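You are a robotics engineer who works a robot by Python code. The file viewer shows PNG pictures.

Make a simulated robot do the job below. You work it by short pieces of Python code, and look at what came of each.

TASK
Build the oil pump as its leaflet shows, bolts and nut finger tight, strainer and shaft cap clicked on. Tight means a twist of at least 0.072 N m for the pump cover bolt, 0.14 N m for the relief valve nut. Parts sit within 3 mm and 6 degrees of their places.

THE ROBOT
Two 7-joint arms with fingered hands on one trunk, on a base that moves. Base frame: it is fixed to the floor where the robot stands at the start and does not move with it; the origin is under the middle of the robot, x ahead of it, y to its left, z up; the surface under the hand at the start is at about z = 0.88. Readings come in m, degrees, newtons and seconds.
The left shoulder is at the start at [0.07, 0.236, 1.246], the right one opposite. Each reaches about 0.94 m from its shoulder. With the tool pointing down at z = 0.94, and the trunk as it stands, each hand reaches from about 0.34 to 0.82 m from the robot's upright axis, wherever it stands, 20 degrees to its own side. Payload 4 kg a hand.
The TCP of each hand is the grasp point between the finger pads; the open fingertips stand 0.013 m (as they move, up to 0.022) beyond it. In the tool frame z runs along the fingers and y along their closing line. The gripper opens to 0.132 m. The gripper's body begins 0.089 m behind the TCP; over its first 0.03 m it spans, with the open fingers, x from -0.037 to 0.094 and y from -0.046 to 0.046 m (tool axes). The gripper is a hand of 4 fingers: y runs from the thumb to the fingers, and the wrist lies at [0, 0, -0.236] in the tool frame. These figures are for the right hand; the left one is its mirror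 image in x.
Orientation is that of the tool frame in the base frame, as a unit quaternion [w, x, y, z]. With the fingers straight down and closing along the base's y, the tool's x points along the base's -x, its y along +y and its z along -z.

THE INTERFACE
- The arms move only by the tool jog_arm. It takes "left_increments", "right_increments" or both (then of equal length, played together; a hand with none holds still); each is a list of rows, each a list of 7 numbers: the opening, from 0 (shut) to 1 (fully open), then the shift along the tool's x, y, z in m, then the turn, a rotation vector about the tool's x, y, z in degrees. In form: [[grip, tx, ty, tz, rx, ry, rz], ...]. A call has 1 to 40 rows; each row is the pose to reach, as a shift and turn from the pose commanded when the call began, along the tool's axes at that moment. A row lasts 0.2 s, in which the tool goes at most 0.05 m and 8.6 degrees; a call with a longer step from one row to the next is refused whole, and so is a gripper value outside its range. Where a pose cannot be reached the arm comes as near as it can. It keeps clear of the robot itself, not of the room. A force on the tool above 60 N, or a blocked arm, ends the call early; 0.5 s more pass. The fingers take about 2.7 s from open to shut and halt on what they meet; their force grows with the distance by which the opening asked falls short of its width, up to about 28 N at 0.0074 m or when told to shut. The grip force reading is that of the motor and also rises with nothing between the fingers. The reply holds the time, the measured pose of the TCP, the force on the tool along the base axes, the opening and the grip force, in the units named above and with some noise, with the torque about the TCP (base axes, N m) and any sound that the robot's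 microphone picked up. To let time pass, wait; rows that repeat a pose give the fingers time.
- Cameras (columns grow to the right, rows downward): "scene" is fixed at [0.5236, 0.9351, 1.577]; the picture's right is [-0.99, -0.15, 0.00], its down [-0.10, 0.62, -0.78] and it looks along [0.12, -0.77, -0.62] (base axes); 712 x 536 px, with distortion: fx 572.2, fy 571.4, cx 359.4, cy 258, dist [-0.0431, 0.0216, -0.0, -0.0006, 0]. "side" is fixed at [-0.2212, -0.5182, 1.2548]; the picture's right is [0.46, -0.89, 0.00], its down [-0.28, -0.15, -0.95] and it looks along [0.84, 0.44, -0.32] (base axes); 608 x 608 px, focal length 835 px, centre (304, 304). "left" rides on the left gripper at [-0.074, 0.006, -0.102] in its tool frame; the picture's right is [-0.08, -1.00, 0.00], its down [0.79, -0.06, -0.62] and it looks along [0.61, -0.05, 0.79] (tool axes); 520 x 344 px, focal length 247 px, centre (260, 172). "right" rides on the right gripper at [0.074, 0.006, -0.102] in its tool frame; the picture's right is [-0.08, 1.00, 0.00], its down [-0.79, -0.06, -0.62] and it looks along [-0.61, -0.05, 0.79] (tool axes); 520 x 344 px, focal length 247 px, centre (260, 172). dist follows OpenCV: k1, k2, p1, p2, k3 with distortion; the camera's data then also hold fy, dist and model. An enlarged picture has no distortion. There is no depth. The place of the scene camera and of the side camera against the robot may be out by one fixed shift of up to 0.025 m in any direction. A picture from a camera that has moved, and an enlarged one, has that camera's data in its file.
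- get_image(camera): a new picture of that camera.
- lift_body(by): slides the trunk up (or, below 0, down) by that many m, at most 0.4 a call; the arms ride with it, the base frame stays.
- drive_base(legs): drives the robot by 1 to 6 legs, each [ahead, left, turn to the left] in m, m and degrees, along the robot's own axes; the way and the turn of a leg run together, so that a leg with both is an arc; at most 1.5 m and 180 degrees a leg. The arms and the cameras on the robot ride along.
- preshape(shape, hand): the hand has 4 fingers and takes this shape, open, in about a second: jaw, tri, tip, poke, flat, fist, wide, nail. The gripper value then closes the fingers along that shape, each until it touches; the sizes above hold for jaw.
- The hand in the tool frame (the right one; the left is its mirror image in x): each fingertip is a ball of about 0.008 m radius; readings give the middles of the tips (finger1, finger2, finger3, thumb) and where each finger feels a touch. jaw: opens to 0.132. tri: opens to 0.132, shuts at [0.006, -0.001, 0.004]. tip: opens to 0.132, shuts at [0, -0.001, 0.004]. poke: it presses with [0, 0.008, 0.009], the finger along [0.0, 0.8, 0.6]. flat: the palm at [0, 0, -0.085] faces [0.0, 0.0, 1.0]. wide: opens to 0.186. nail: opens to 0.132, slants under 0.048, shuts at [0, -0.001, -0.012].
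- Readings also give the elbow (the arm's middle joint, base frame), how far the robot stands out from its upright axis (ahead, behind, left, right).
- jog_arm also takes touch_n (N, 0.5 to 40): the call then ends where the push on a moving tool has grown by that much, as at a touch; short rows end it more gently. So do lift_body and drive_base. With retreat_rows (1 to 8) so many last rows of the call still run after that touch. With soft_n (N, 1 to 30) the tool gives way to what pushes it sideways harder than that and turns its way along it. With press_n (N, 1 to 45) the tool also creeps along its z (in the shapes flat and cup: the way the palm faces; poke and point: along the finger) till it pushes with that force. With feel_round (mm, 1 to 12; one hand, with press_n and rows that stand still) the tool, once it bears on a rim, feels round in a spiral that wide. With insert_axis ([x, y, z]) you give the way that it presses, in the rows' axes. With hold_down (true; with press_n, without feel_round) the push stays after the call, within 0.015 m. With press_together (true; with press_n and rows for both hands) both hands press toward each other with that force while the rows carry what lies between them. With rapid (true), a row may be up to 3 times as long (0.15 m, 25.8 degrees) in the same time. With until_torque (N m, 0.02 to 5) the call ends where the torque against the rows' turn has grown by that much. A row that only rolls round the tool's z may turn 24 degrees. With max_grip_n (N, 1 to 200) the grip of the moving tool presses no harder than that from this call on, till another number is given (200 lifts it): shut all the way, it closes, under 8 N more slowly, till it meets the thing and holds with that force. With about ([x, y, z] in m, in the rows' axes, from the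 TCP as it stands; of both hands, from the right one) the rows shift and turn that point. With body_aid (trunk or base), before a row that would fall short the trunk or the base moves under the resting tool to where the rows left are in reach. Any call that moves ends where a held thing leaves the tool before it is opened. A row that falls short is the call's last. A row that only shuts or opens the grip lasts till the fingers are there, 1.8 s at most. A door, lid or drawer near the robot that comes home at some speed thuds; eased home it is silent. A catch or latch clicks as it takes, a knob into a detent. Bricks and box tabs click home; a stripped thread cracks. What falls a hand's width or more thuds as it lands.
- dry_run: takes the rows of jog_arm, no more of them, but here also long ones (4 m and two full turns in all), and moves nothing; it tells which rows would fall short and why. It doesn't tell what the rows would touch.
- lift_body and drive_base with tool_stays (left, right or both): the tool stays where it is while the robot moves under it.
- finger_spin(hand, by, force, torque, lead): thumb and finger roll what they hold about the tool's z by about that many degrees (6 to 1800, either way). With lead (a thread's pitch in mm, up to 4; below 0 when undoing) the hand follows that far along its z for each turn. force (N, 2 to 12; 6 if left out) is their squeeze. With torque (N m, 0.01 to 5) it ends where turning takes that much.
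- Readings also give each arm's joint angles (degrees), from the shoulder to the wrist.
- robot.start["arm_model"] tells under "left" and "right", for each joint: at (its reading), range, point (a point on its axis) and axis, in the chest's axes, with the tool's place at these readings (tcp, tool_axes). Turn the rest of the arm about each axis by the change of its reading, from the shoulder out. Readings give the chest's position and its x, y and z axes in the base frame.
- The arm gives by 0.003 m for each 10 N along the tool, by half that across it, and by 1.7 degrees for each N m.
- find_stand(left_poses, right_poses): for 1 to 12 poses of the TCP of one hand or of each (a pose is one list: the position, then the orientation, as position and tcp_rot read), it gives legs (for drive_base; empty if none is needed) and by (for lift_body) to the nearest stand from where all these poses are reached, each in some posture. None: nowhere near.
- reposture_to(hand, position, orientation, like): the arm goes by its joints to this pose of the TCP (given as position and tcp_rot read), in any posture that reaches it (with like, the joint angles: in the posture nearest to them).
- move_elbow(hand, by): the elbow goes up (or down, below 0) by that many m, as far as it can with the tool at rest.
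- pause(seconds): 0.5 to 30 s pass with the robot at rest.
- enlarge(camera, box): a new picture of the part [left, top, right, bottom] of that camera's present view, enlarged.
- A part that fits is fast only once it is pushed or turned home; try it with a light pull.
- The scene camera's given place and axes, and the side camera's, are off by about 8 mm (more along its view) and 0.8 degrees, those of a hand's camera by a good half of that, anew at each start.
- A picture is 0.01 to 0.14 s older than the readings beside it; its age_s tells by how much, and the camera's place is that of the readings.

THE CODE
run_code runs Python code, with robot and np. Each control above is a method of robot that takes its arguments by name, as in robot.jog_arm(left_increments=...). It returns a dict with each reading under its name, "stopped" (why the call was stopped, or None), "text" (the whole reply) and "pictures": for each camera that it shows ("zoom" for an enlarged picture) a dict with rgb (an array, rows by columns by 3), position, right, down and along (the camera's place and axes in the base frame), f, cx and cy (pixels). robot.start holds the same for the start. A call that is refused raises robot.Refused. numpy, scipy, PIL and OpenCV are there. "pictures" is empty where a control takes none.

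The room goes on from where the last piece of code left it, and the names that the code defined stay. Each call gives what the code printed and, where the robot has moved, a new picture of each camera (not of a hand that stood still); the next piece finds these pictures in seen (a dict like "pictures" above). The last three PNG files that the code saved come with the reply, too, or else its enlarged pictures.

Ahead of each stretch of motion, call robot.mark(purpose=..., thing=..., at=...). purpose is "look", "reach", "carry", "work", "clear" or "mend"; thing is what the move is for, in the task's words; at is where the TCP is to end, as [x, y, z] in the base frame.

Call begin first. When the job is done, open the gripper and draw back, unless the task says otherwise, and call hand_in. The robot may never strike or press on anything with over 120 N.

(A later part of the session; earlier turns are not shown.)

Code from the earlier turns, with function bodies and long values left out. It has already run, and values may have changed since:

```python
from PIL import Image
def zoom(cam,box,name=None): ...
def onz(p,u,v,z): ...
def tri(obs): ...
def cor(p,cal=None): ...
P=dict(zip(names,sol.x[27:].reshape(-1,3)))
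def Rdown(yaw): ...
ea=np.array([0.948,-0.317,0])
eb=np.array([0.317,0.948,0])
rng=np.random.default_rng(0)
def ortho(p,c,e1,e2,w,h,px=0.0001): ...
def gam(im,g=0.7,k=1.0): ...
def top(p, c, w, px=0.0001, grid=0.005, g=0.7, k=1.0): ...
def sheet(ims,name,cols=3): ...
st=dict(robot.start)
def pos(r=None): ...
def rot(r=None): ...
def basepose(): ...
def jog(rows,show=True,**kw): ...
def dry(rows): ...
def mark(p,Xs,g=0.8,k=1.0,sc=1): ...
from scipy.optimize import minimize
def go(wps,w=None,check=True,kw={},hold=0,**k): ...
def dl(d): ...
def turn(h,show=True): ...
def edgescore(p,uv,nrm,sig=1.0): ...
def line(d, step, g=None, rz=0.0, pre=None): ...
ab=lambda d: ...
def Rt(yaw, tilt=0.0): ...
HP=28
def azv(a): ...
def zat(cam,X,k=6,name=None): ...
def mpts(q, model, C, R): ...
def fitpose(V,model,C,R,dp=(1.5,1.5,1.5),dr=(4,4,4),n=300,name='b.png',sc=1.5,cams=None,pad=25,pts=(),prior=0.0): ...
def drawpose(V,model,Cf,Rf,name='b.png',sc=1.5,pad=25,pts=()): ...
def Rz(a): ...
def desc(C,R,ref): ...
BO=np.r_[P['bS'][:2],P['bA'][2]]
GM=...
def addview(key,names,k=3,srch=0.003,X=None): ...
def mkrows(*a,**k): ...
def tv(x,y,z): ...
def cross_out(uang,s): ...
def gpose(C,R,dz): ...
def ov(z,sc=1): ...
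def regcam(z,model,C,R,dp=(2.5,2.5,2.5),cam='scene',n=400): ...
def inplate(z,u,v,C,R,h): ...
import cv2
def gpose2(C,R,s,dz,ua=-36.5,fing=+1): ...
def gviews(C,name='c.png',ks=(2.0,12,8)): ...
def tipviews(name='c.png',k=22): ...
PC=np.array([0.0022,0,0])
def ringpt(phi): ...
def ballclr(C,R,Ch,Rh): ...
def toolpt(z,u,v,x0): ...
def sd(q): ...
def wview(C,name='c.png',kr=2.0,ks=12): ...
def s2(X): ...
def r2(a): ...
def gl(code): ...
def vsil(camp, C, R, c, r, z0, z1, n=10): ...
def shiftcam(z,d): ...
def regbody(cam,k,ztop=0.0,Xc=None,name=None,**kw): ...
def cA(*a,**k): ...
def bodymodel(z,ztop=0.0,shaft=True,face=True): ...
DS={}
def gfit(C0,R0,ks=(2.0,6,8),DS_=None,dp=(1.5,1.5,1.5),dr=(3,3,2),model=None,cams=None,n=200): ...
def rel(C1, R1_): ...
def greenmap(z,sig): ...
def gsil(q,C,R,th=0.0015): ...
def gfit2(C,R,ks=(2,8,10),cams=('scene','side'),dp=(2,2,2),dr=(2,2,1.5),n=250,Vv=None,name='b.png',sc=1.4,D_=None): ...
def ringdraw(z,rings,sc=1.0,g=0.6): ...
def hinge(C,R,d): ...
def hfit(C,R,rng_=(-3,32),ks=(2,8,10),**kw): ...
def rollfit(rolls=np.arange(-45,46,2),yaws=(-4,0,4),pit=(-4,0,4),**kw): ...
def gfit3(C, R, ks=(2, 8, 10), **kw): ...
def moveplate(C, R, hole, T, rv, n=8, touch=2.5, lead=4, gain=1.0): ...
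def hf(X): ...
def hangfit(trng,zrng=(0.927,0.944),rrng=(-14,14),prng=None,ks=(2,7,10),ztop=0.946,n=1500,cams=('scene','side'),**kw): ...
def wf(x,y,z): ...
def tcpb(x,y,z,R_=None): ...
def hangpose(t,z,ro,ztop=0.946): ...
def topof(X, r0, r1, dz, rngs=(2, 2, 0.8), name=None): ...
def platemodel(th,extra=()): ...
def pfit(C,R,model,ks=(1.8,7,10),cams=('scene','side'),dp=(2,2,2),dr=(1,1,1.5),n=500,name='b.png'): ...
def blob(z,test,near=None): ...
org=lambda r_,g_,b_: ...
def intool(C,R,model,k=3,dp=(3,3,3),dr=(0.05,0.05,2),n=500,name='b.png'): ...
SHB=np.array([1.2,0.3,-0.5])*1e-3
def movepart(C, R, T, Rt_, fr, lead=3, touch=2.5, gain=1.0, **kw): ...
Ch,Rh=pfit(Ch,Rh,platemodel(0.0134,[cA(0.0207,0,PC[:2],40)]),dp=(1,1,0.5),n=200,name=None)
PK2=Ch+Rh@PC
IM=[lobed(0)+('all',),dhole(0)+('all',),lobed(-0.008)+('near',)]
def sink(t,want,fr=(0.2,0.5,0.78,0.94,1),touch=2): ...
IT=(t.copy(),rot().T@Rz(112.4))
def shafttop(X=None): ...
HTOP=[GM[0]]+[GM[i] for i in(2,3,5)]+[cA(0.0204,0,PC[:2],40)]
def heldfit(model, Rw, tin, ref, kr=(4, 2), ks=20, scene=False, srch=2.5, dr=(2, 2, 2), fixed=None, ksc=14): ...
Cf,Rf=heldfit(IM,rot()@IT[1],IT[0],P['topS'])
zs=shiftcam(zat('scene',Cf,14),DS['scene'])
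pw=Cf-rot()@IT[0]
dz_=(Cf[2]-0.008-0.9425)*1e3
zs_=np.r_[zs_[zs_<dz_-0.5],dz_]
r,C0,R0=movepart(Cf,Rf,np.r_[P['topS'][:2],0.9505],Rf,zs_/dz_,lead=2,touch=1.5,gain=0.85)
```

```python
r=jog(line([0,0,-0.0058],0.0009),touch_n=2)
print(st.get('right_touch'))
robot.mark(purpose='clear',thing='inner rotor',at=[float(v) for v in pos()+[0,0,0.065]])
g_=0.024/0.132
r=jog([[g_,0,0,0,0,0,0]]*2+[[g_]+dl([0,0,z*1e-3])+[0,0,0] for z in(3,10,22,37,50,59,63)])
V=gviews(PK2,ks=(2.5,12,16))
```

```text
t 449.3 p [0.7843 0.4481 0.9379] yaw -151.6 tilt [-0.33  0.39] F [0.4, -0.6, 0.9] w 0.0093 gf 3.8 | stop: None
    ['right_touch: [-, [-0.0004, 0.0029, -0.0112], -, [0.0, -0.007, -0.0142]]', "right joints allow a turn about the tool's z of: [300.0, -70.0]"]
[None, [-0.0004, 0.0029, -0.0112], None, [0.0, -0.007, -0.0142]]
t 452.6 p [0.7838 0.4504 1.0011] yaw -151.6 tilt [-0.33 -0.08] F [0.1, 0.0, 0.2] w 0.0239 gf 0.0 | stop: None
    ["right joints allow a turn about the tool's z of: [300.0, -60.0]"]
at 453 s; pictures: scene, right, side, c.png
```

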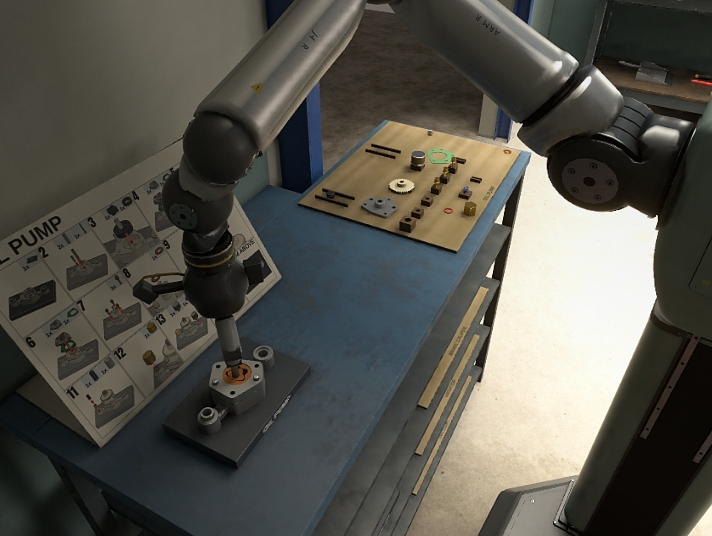

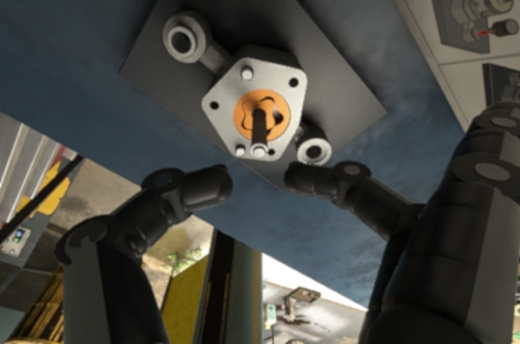

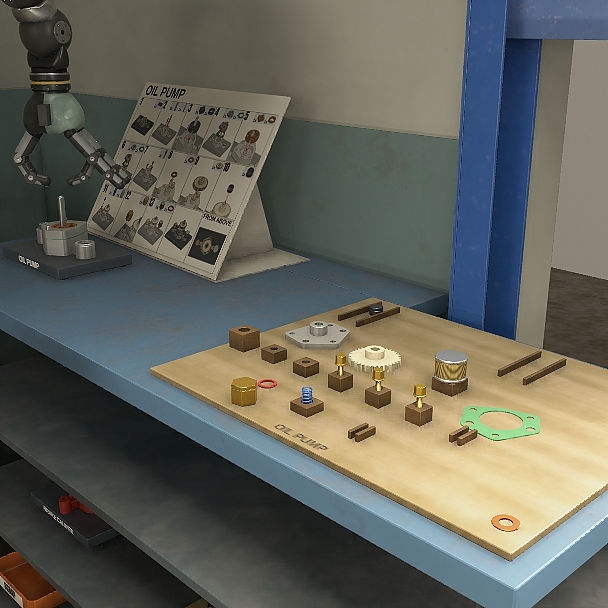

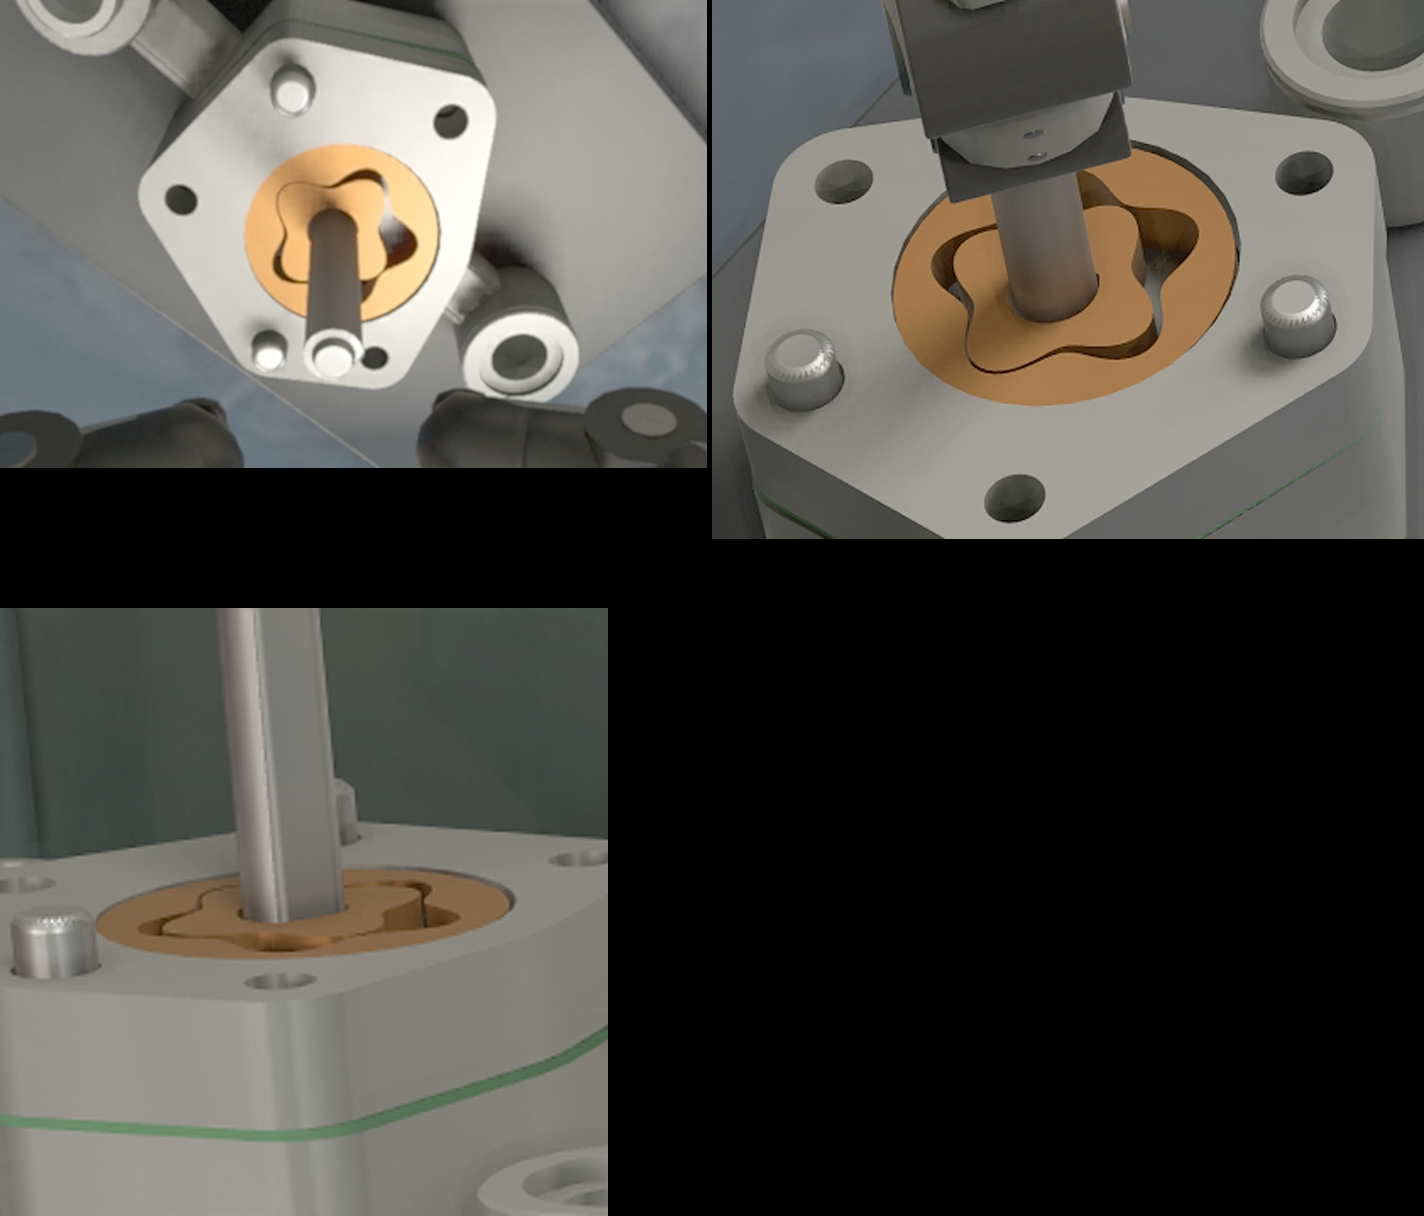

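```python
C0=np.array([0.5274,-0.3366,0.8895])
Vg={'scene':zat('scene',C0,8),'side':zat('side',C0,3.5)}
Cg,Rg,_=gfit2(C0,Rz(338.2),Vv=Vg,dp=(2,2,0.5),dr=(0.1,0.1,3),name=None);desc(Cg,Rg,C0);print(Cg)
I_,O_=ringpt(177);Xw=Cg+Rg@(I_+O_)/2;azf=np.degrees(np.arctan2(*(Rg@(I_-O_))[[1,0]]))%360;print(Xw,azf,np.linalg.norm(I_-O_))
Rk=Rdown(azf-90)
ims=[]
for c in Vg:
    for zz in(0.8965,):
        im=gam(ortho(Vg[c],np.r_[Xw[:2],zz]+Rk@[0,0.025,0],Rk[:,1],Rk[:,0],0.22,0.11,0.00025),0.7).copy()
        for x,y,r_ in((0,-17,8.8),(0,-40,10.5),(0,12,7.6),(23,101,7.6),(-23,101,7.6),(23,90,7.6),(-23,90,7.6)):
            cv2.circle(im,(int(440+(y-25)*4),int(220-x*4)),int(r_*4),(255,0,255),1)
        ims.append(im)
sheet(ims,'c.png',1)
```

```text
at [ 0.21 -0.24  0.68] lean 0.2 toward -29 turn 338.2
[ 0.5275 -0.3369  0.8902]
[ 0.5029 -0.3254  0.8903] 335.20356845928353 0.01678488750226784
at 453 s; pictures: c.png
```

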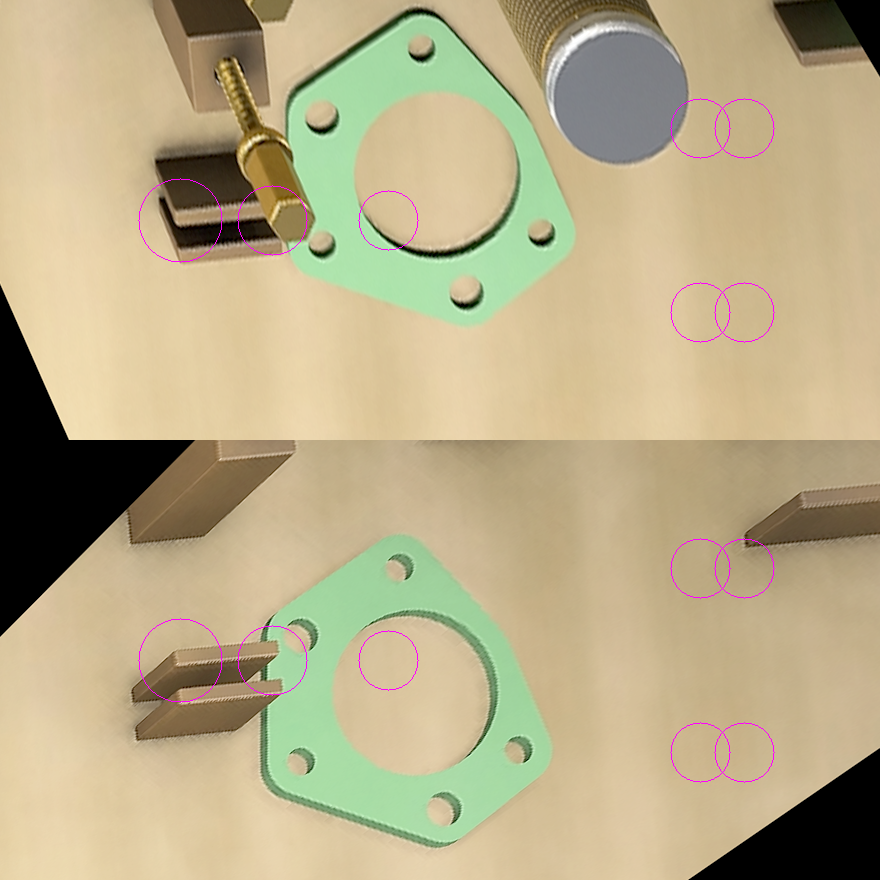

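```python
Hc=Cg+Rg@PC
robot.mark(purpose='reach',thing='gasket',at=[float(Hc[0]),float(Hc[1]),0.885])
p=pos();b=basepose()[:2];q=np.r_[b+azv(-12)[:2]*0.74,1.0]
go([p+[0,-0.03,0.004],q],acc=0.01,rnd=0.03,w=0.003,yaw=235,R1=Rt(235,0),gspan=(0.3,1),rspan=(0.2,1))
turn(HP)
for yw_ in(245.2,235,225):
    rows=mkrows([np.r_[Hc[:2],0.93],np.r_[Hc[:2],0.885],np.r_[Xw[:2],0.885]+Rk@[-0.028,0,0]],yaw=yw_,R1=Rt(yw_,0),rspan=(0,0.6),acc=0.01)
    print(yw_,dry(rows)[:330])
```

```text
t 455.3 p [0.8058 0.1827 1.0092] yaw -123.4 tilt [ 2.73 -0.48] F [-12.8, 9.8, 15.9] w 0.0047 gf 0.1 | stop: None
    ['right_touch: [[0.0291, 0.103, -0.0029], -, -, -]', "right joints allow a turn about the tool's z of: [360.0, -40.0]"]
t 457.5 p [ 0.5739 -0.2226  0.9996] yaw -161.6 tilt [-0.02  0.11] F [0.5, -0.1, 0.3] w 0.0036 gf 0.1 | stop: None
245.2 right hand would fall short: row 11, 12, 13 (row 11: joint 1, 7 at its end (1 is at the shoulder); short by 0.022 m and 1.0 degrees; another posture of the arm reaches the last pose; with body_aid the robot looks for a place from which the rows are in reach)
right fingertips at the last pose, as now bent (base frame): [[0.59, -0
235 every row is in reach
right fingertips at the last pose, as now bent (base frame): [[0.584, -0.39, 0.894], [0.498, -0.357, 0.896], [0.561, -0.43, 0.897], [0.481, -0.346, 0.898]]
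225 every row is in reach
right fingertips at the last pose, as now bent (base frame): [[0.576, -0.406, 0.894], [0.497, -0.359, 0.896], [0.546, -0.441, 0.897], [0.482, -0.344, 0.898]]
at 458 s; pictures: scene, right, left, side
```

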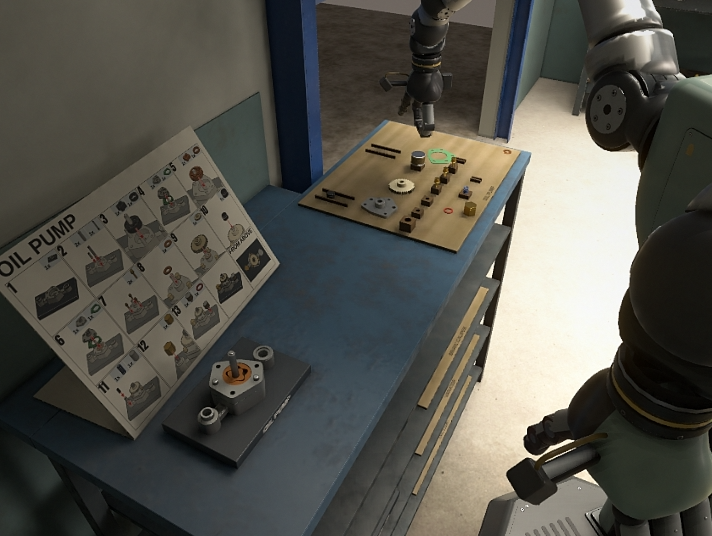

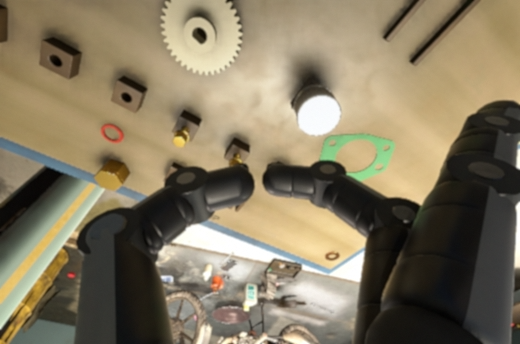

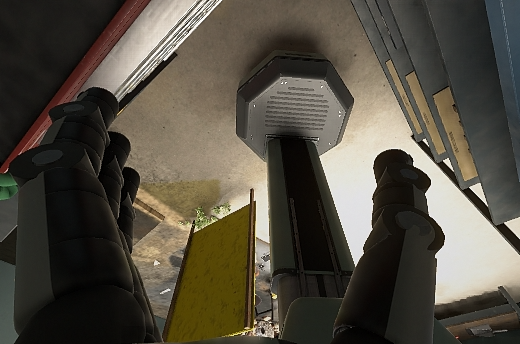

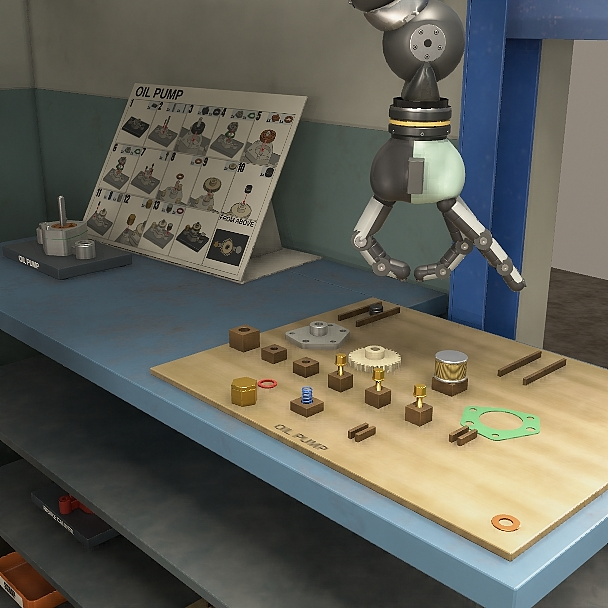

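```python
import inspect
from PIL import Image
a=robot.get_image(camera='scene'); b_=robot.get_image(camera='side')
Image.fromarray(a['pictures']['scene']['rgb']).resize((1424,1072),Image.LANCZOS).save('/tmp/s1.png')
Image.fromarray(robot.start['pictures']['scene']['rgb']).resize((1424,1072),Image.LANCZOS).save('/tmp/s0.png')
Image.fromarray(np.hstack([robot.start['pictures']['side']['rgb'],b_['pictures']['side']['rgb']])).save('/tmp/s2.png')
names=[k for k,v in globals().items() if inspect.isfunction(v)]
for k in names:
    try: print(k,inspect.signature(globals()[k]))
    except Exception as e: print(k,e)
```

```text
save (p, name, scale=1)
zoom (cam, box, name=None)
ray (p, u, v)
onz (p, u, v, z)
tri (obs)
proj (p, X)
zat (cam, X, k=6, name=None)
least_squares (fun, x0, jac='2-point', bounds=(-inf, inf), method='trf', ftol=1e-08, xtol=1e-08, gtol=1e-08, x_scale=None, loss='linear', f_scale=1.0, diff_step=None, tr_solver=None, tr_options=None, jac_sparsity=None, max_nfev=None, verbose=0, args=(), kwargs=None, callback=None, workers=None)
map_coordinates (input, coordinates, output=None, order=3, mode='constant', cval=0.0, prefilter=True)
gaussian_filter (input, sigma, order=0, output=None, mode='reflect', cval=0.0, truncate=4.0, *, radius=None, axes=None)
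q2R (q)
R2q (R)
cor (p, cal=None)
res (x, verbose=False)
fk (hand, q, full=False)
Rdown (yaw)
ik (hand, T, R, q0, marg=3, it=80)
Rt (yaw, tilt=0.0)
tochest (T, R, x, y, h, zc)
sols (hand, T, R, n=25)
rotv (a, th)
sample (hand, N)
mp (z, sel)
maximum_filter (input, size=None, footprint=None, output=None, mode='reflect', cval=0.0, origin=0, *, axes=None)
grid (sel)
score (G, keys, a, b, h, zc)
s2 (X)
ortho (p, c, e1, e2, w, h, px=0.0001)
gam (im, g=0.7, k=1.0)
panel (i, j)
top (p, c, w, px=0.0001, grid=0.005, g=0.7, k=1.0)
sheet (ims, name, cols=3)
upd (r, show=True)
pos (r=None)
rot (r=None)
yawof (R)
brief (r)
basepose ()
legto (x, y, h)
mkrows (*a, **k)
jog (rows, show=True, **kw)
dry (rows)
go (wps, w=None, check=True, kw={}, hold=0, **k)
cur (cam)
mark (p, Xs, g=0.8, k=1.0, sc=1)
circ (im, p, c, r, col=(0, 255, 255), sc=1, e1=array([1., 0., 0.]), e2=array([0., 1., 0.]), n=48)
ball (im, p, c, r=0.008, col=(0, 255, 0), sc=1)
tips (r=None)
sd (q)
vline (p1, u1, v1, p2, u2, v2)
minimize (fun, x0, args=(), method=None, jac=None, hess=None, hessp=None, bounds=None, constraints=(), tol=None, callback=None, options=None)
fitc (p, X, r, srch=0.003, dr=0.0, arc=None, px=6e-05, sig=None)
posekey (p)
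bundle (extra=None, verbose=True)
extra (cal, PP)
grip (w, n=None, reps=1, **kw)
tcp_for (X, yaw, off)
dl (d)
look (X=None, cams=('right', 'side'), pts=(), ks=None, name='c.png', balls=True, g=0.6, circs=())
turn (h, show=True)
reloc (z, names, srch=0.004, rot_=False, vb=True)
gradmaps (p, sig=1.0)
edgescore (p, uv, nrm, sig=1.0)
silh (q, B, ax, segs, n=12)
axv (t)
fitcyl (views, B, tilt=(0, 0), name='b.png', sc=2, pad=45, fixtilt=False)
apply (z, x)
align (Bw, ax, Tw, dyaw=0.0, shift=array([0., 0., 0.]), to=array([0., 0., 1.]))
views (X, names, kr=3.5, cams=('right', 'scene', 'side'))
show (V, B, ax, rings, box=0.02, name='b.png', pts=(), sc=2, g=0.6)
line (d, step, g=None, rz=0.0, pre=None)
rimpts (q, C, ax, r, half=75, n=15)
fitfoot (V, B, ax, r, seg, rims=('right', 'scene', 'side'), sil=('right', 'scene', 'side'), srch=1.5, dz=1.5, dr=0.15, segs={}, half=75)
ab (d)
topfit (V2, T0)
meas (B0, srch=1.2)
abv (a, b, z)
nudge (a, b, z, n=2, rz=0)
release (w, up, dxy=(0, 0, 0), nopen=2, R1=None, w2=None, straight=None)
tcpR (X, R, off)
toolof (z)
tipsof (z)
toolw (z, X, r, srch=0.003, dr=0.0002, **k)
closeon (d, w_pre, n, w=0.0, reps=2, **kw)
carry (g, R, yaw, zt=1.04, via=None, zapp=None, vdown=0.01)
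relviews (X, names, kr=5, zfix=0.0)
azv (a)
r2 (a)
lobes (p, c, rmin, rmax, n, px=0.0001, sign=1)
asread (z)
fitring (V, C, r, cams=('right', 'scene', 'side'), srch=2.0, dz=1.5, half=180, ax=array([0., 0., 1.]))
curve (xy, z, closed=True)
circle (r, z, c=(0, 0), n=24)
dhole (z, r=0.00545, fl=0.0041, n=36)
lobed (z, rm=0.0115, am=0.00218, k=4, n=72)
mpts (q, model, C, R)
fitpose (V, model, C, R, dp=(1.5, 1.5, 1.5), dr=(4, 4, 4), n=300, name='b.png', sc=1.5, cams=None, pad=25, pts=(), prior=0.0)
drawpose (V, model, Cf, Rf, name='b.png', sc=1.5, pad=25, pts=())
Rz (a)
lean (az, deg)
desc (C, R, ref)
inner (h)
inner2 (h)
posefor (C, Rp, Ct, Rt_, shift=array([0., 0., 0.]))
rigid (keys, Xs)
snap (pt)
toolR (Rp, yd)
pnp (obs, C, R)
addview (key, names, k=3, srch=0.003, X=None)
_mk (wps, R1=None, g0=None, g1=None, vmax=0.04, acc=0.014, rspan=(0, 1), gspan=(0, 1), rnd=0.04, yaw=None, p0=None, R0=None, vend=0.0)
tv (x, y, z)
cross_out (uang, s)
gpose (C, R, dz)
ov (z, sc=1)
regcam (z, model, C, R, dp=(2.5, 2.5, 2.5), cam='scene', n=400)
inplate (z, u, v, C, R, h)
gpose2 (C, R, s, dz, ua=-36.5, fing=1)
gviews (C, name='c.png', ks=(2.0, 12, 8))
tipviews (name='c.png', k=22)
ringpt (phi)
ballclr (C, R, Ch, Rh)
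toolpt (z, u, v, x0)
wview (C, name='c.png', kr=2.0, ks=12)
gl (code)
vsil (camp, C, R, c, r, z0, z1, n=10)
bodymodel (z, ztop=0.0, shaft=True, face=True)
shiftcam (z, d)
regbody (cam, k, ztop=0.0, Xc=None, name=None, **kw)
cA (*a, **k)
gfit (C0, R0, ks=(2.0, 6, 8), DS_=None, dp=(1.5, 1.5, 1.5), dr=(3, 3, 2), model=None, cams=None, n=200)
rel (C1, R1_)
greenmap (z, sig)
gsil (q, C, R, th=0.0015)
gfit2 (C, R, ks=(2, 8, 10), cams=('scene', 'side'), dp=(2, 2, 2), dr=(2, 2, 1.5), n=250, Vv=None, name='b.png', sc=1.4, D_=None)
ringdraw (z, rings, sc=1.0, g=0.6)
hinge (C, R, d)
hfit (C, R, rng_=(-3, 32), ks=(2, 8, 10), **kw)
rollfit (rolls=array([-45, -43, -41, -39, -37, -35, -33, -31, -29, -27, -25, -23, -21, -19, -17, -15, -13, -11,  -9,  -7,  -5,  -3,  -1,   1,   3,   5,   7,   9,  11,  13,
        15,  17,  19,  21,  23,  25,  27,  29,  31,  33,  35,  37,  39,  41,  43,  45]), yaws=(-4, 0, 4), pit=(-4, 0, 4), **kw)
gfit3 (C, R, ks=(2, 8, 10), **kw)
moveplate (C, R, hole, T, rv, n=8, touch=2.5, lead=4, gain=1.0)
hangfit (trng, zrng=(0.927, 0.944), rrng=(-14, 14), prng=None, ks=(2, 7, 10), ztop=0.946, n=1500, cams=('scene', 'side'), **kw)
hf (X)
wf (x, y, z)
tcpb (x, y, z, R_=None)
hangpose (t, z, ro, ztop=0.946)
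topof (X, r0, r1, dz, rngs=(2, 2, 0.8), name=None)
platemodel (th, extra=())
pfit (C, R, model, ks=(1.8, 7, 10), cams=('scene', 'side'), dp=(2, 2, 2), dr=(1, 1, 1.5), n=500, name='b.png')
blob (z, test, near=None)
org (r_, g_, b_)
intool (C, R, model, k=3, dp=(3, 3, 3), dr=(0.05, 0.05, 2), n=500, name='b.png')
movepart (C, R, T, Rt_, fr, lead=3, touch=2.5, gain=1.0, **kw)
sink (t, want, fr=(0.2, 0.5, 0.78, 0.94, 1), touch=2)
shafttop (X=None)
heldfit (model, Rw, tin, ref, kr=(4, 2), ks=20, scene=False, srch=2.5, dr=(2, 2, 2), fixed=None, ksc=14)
at 458 s; pictures: s1.png, s0.png, s2.png
```

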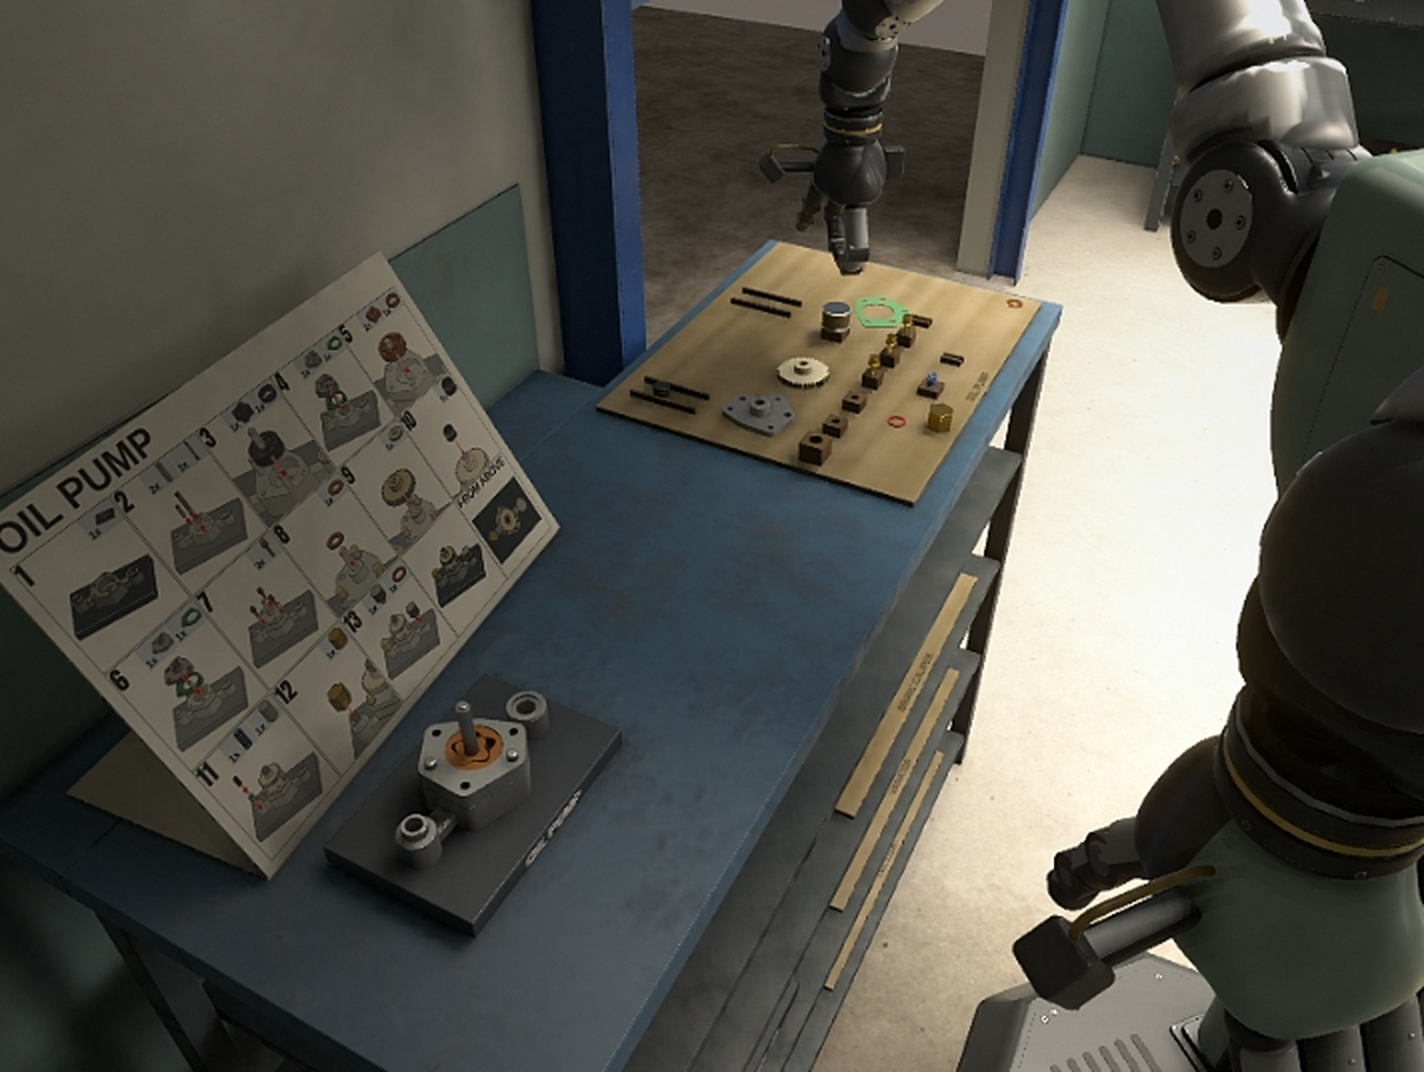

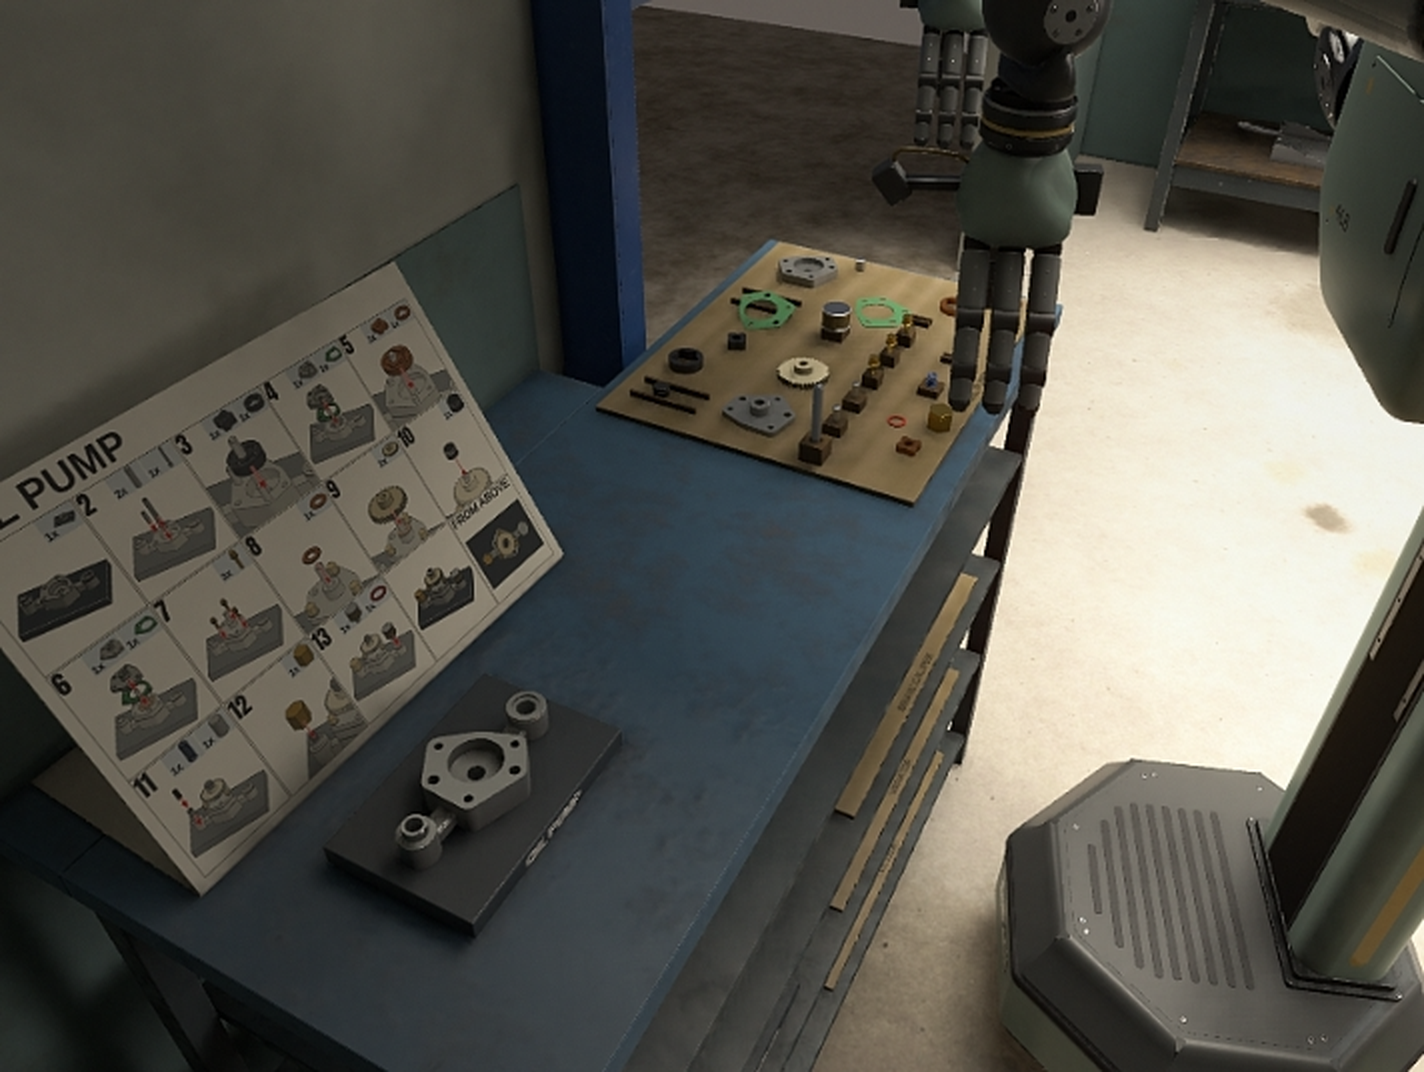

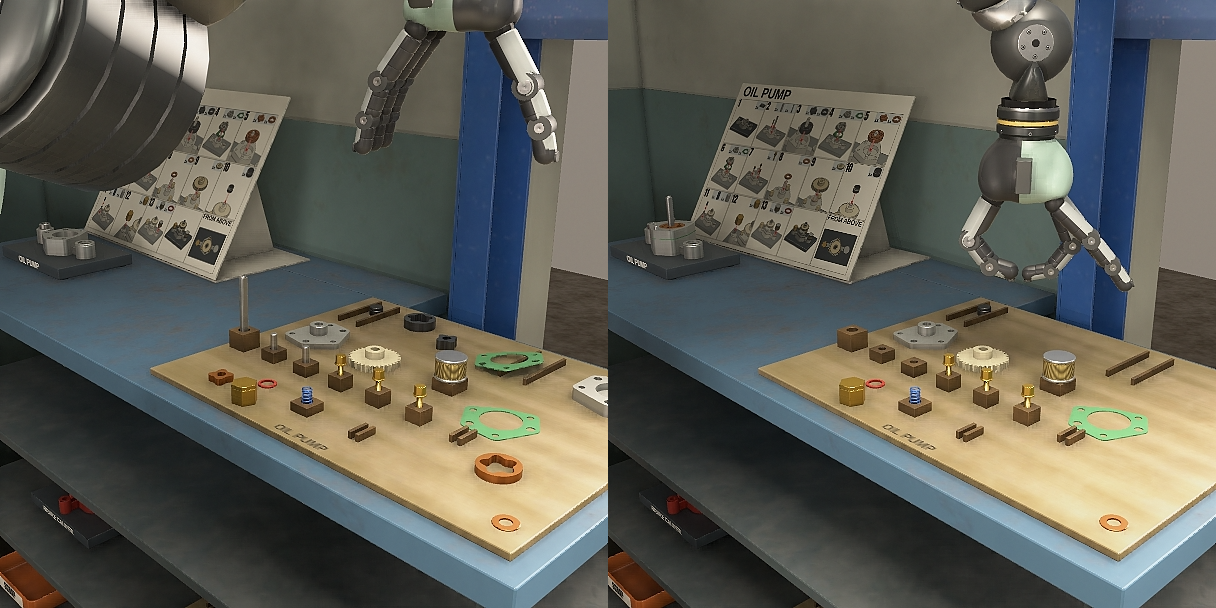

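```python
ps=a['pictures']['scene']; pd_=b_['pictures']['side']
print(ps.keys())
def W(u,v,z=0.881): return onz(cor(ps),u,v,z)
try:
    old=[W(101,447),W(282,277)]; new=[W(135,439),W(280,264)]
except Exception as e:
    print(e); old=[onz(ps,101,447,0.881),onz(ps,282,277,0.881)]; new=[onz(ps,135,439,0.881),onz(ps,280,264,0.881)]
for o,n in zip(old,new): print(np.round(o,4),np.round(n,4),np.round((n-o)*1000,1), 'ab',np.round([o[:2]@ea[:2],o[:2]@eb[:2]],3),np.round([n[:2]@ea[:2],n[:2]@eb[:2]],3))
d0=old[1]-old[0]; d1=new[1]-new[0]
print(np.linalg.norm(d0),np.linalg.norm(d1),np.degrees(np.arctan2(d0[1],d0[0])),np.degrees(np.arctan2(d1[1],d1[0])))
print('mid shift',((new[0]+new[1])-(old[0]+old[1]))/2*1000)
print('rear-left base corner',W(17,391),W(33,397))
print('BO ab',BO[:2]@ea[:2],BO[:2]@eb[:2])
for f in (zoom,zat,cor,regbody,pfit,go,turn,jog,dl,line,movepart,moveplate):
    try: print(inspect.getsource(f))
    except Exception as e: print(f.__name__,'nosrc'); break
```

```text
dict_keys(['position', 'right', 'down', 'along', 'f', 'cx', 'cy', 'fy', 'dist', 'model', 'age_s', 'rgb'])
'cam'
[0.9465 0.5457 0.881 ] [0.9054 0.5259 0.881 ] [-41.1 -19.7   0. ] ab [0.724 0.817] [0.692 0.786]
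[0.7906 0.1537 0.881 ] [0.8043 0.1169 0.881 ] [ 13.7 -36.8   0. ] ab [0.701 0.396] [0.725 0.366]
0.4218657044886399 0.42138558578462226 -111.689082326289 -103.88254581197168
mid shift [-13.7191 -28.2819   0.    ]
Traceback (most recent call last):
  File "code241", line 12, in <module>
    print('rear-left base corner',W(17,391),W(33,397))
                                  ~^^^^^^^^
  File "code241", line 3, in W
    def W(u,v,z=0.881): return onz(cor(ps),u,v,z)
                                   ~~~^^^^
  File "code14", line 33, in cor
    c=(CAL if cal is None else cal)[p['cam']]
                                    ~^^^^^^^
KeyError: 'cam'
at 458 s; pictures: none, as the robot has not moved
```

```python
ps['cam']='scene';pd_['cam']='side'
TR=tri([(ps,192,126),(pd_,307,96)]);BR=tri([(ps,280,264),(pd_,240,284)]);print(TR,BR)
print('BO ab',BO[:2]@ea[:2],BO[:2]@eb[:2])
C1,R1_=pfit(Ch,Rh,HTOP,dp=(2,2,0.5),dr=(0.1,0.1,2));desc(C1,R1_,Ch);desc(Ch,Rh,BO)
```

```text
(array([0.9442, 0.0876, 1.1477]), [np.float64(0.002224368326679113), np.float64(0.0022243683266791035)]) (array([0.8009, 0.124 , 0.8845]), [np.float64(0.002345203410674547), np.float64(0.002345203410674618)])
BO ab 0.6031655909601816 0.675164838241918
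at [ 0.26  0.11 -0.03] lean 0.1 toward 95 turn 250.0
at [-0.67 -0.37 14.32] lean 0.1 toward 3 turn 249.8
at 458 s; pictures: b.png
```

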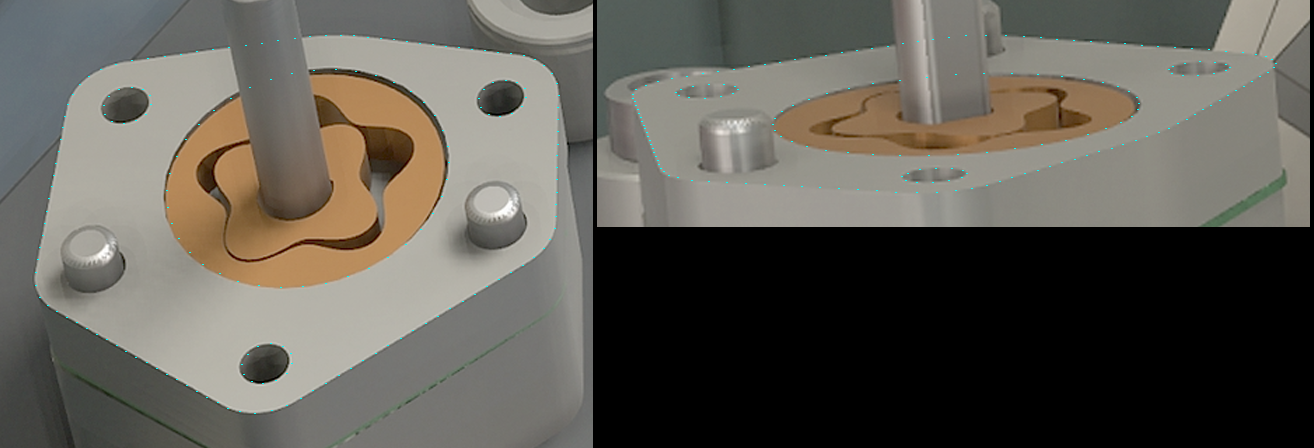

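```python
L0=np.array([0.804,0.119,0.881]);Lu=np.array([0.240,0.971,0]);Lv=np.array([0.143,-0.036,0.265]);Ln=np.cross(Lv,Lu);Ln/=np.linalg.norm(Ln);Ln*=-np.sign(Ln[0]);print(Ln)
HANDPTS=np.array([[x,y,z] for x in(-0.035,0.035) for y,z in((0.113,0.013),(0.1,-0.03),(-0.087,0.013),(-0.085,-0.04),(0.05,-0.138),(-0.05,-0.138))]+[[0.1,y,z] for y in(-0.02,0.03) for z in(-0.085,-0.125)])
def leafclr(T,R):
    X=np.array(T)+HANDPTS@R.T;d=(X-L0)@Ln;s=(X-L0)@Lu
    e=np.maximum(np.maximum(-s,s-0.425),0);return float(np.min(np.where(e>0,np.hypot(np.maximum(d,0),e),d)))
for y in (104,128,160,200,235,255,268): print(y,round(leafclr(BO+[0,0,0.015],Rdown(y)),3),end='; ')
zs=zat('scene',Cg,4.5);zd=zat('side',Cg,3);zr=zat('right',Cg,1.3)
cc=np.array([0.52,-0.35,0.889])
ims=[top(z,cc,0.24,px=0.0004,grid=0.02,g=0.7) for z in (zs,zd,zr)]
sheet(ims,'a.png',3)
print(st['right_joints'] if 'right_joints' in st else st.keys())
print([ (j['range']) for j in robot.start['arm_model']['right']['joints']] if 'joints' in robot.start['arm_model']['right'] else robot.start['arm_model']['right'])
```

```text
[-0.8483  0.2097  0.4862]
104 0.026; 128 0.036; 160 0.066; 200 0.027; 235 0.004; 255 0.008; 268 0.004; dict_keys(['stopped', 'text', 'time_s', 'left_position', 'left_tcp_rot', 'left_ft_force', 'left_ft_torque', 'left_grip_width', 'left_grip_force', 'left_shape', 'left_fingertips', 'left_joint angles', 'left_elbow', 'right_position', 'right_tcp_rot', 'right_ft_force', 'right_ft_torque', 'right_grip_width', 'right_grip_force', 'right_shape', 'right_fingertips', 'right_joint angles', 'right_elbow', 'trunk travel left (down, up)', 'robot x, y, heading', 'stands out', 'chest position', 'chest axes', 'pictures'])
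{'at': [-20.32, 146.43, 30.45, 110.61, -63.44, 45.84, 58.09], 'range': [[-66.0, 170.0], [-23.0, 147.0], [-147.0, 147.0], [2.0, 144.0], [-84.0, 84.0], [-115.0, 115.0], [-172.0, 172.0]], 'point': [[0.0663, -0.1621, 0.0005], [0.0663, -0.2353, 0.0005], [0.0962, -0.2929, 0.082], [0.1944, -0.4141, 0.2712], [0.4221, -0.2605, 0.2077], [0.4702, -0.2902, 0.1533], [0.4705, -0.2902, 0.0983]], 'axis': [[0.0, -1.0, 0.0001], [-0.9388, 0.0, 0.3445], [0.287, -0.5528, 0.7823], [-0.3115, 0.7184, 0.622], [0.5875, -0.3688, 0.7203], [0.5288, 0.8487, 0.0033], [0.0052, 0.0006, -1.0]], 'slides': [False, False, False, False, False, False, False], 'tcp': [0.4714, -0.29, -0.0831], 'tool_axes': [[-1.0, 0.0002, -0.0052], [0.0002, 1.0, 0.0006], [0.0052, 0.0006, -1.0]]}
at 458 s; pictures: a.png
```

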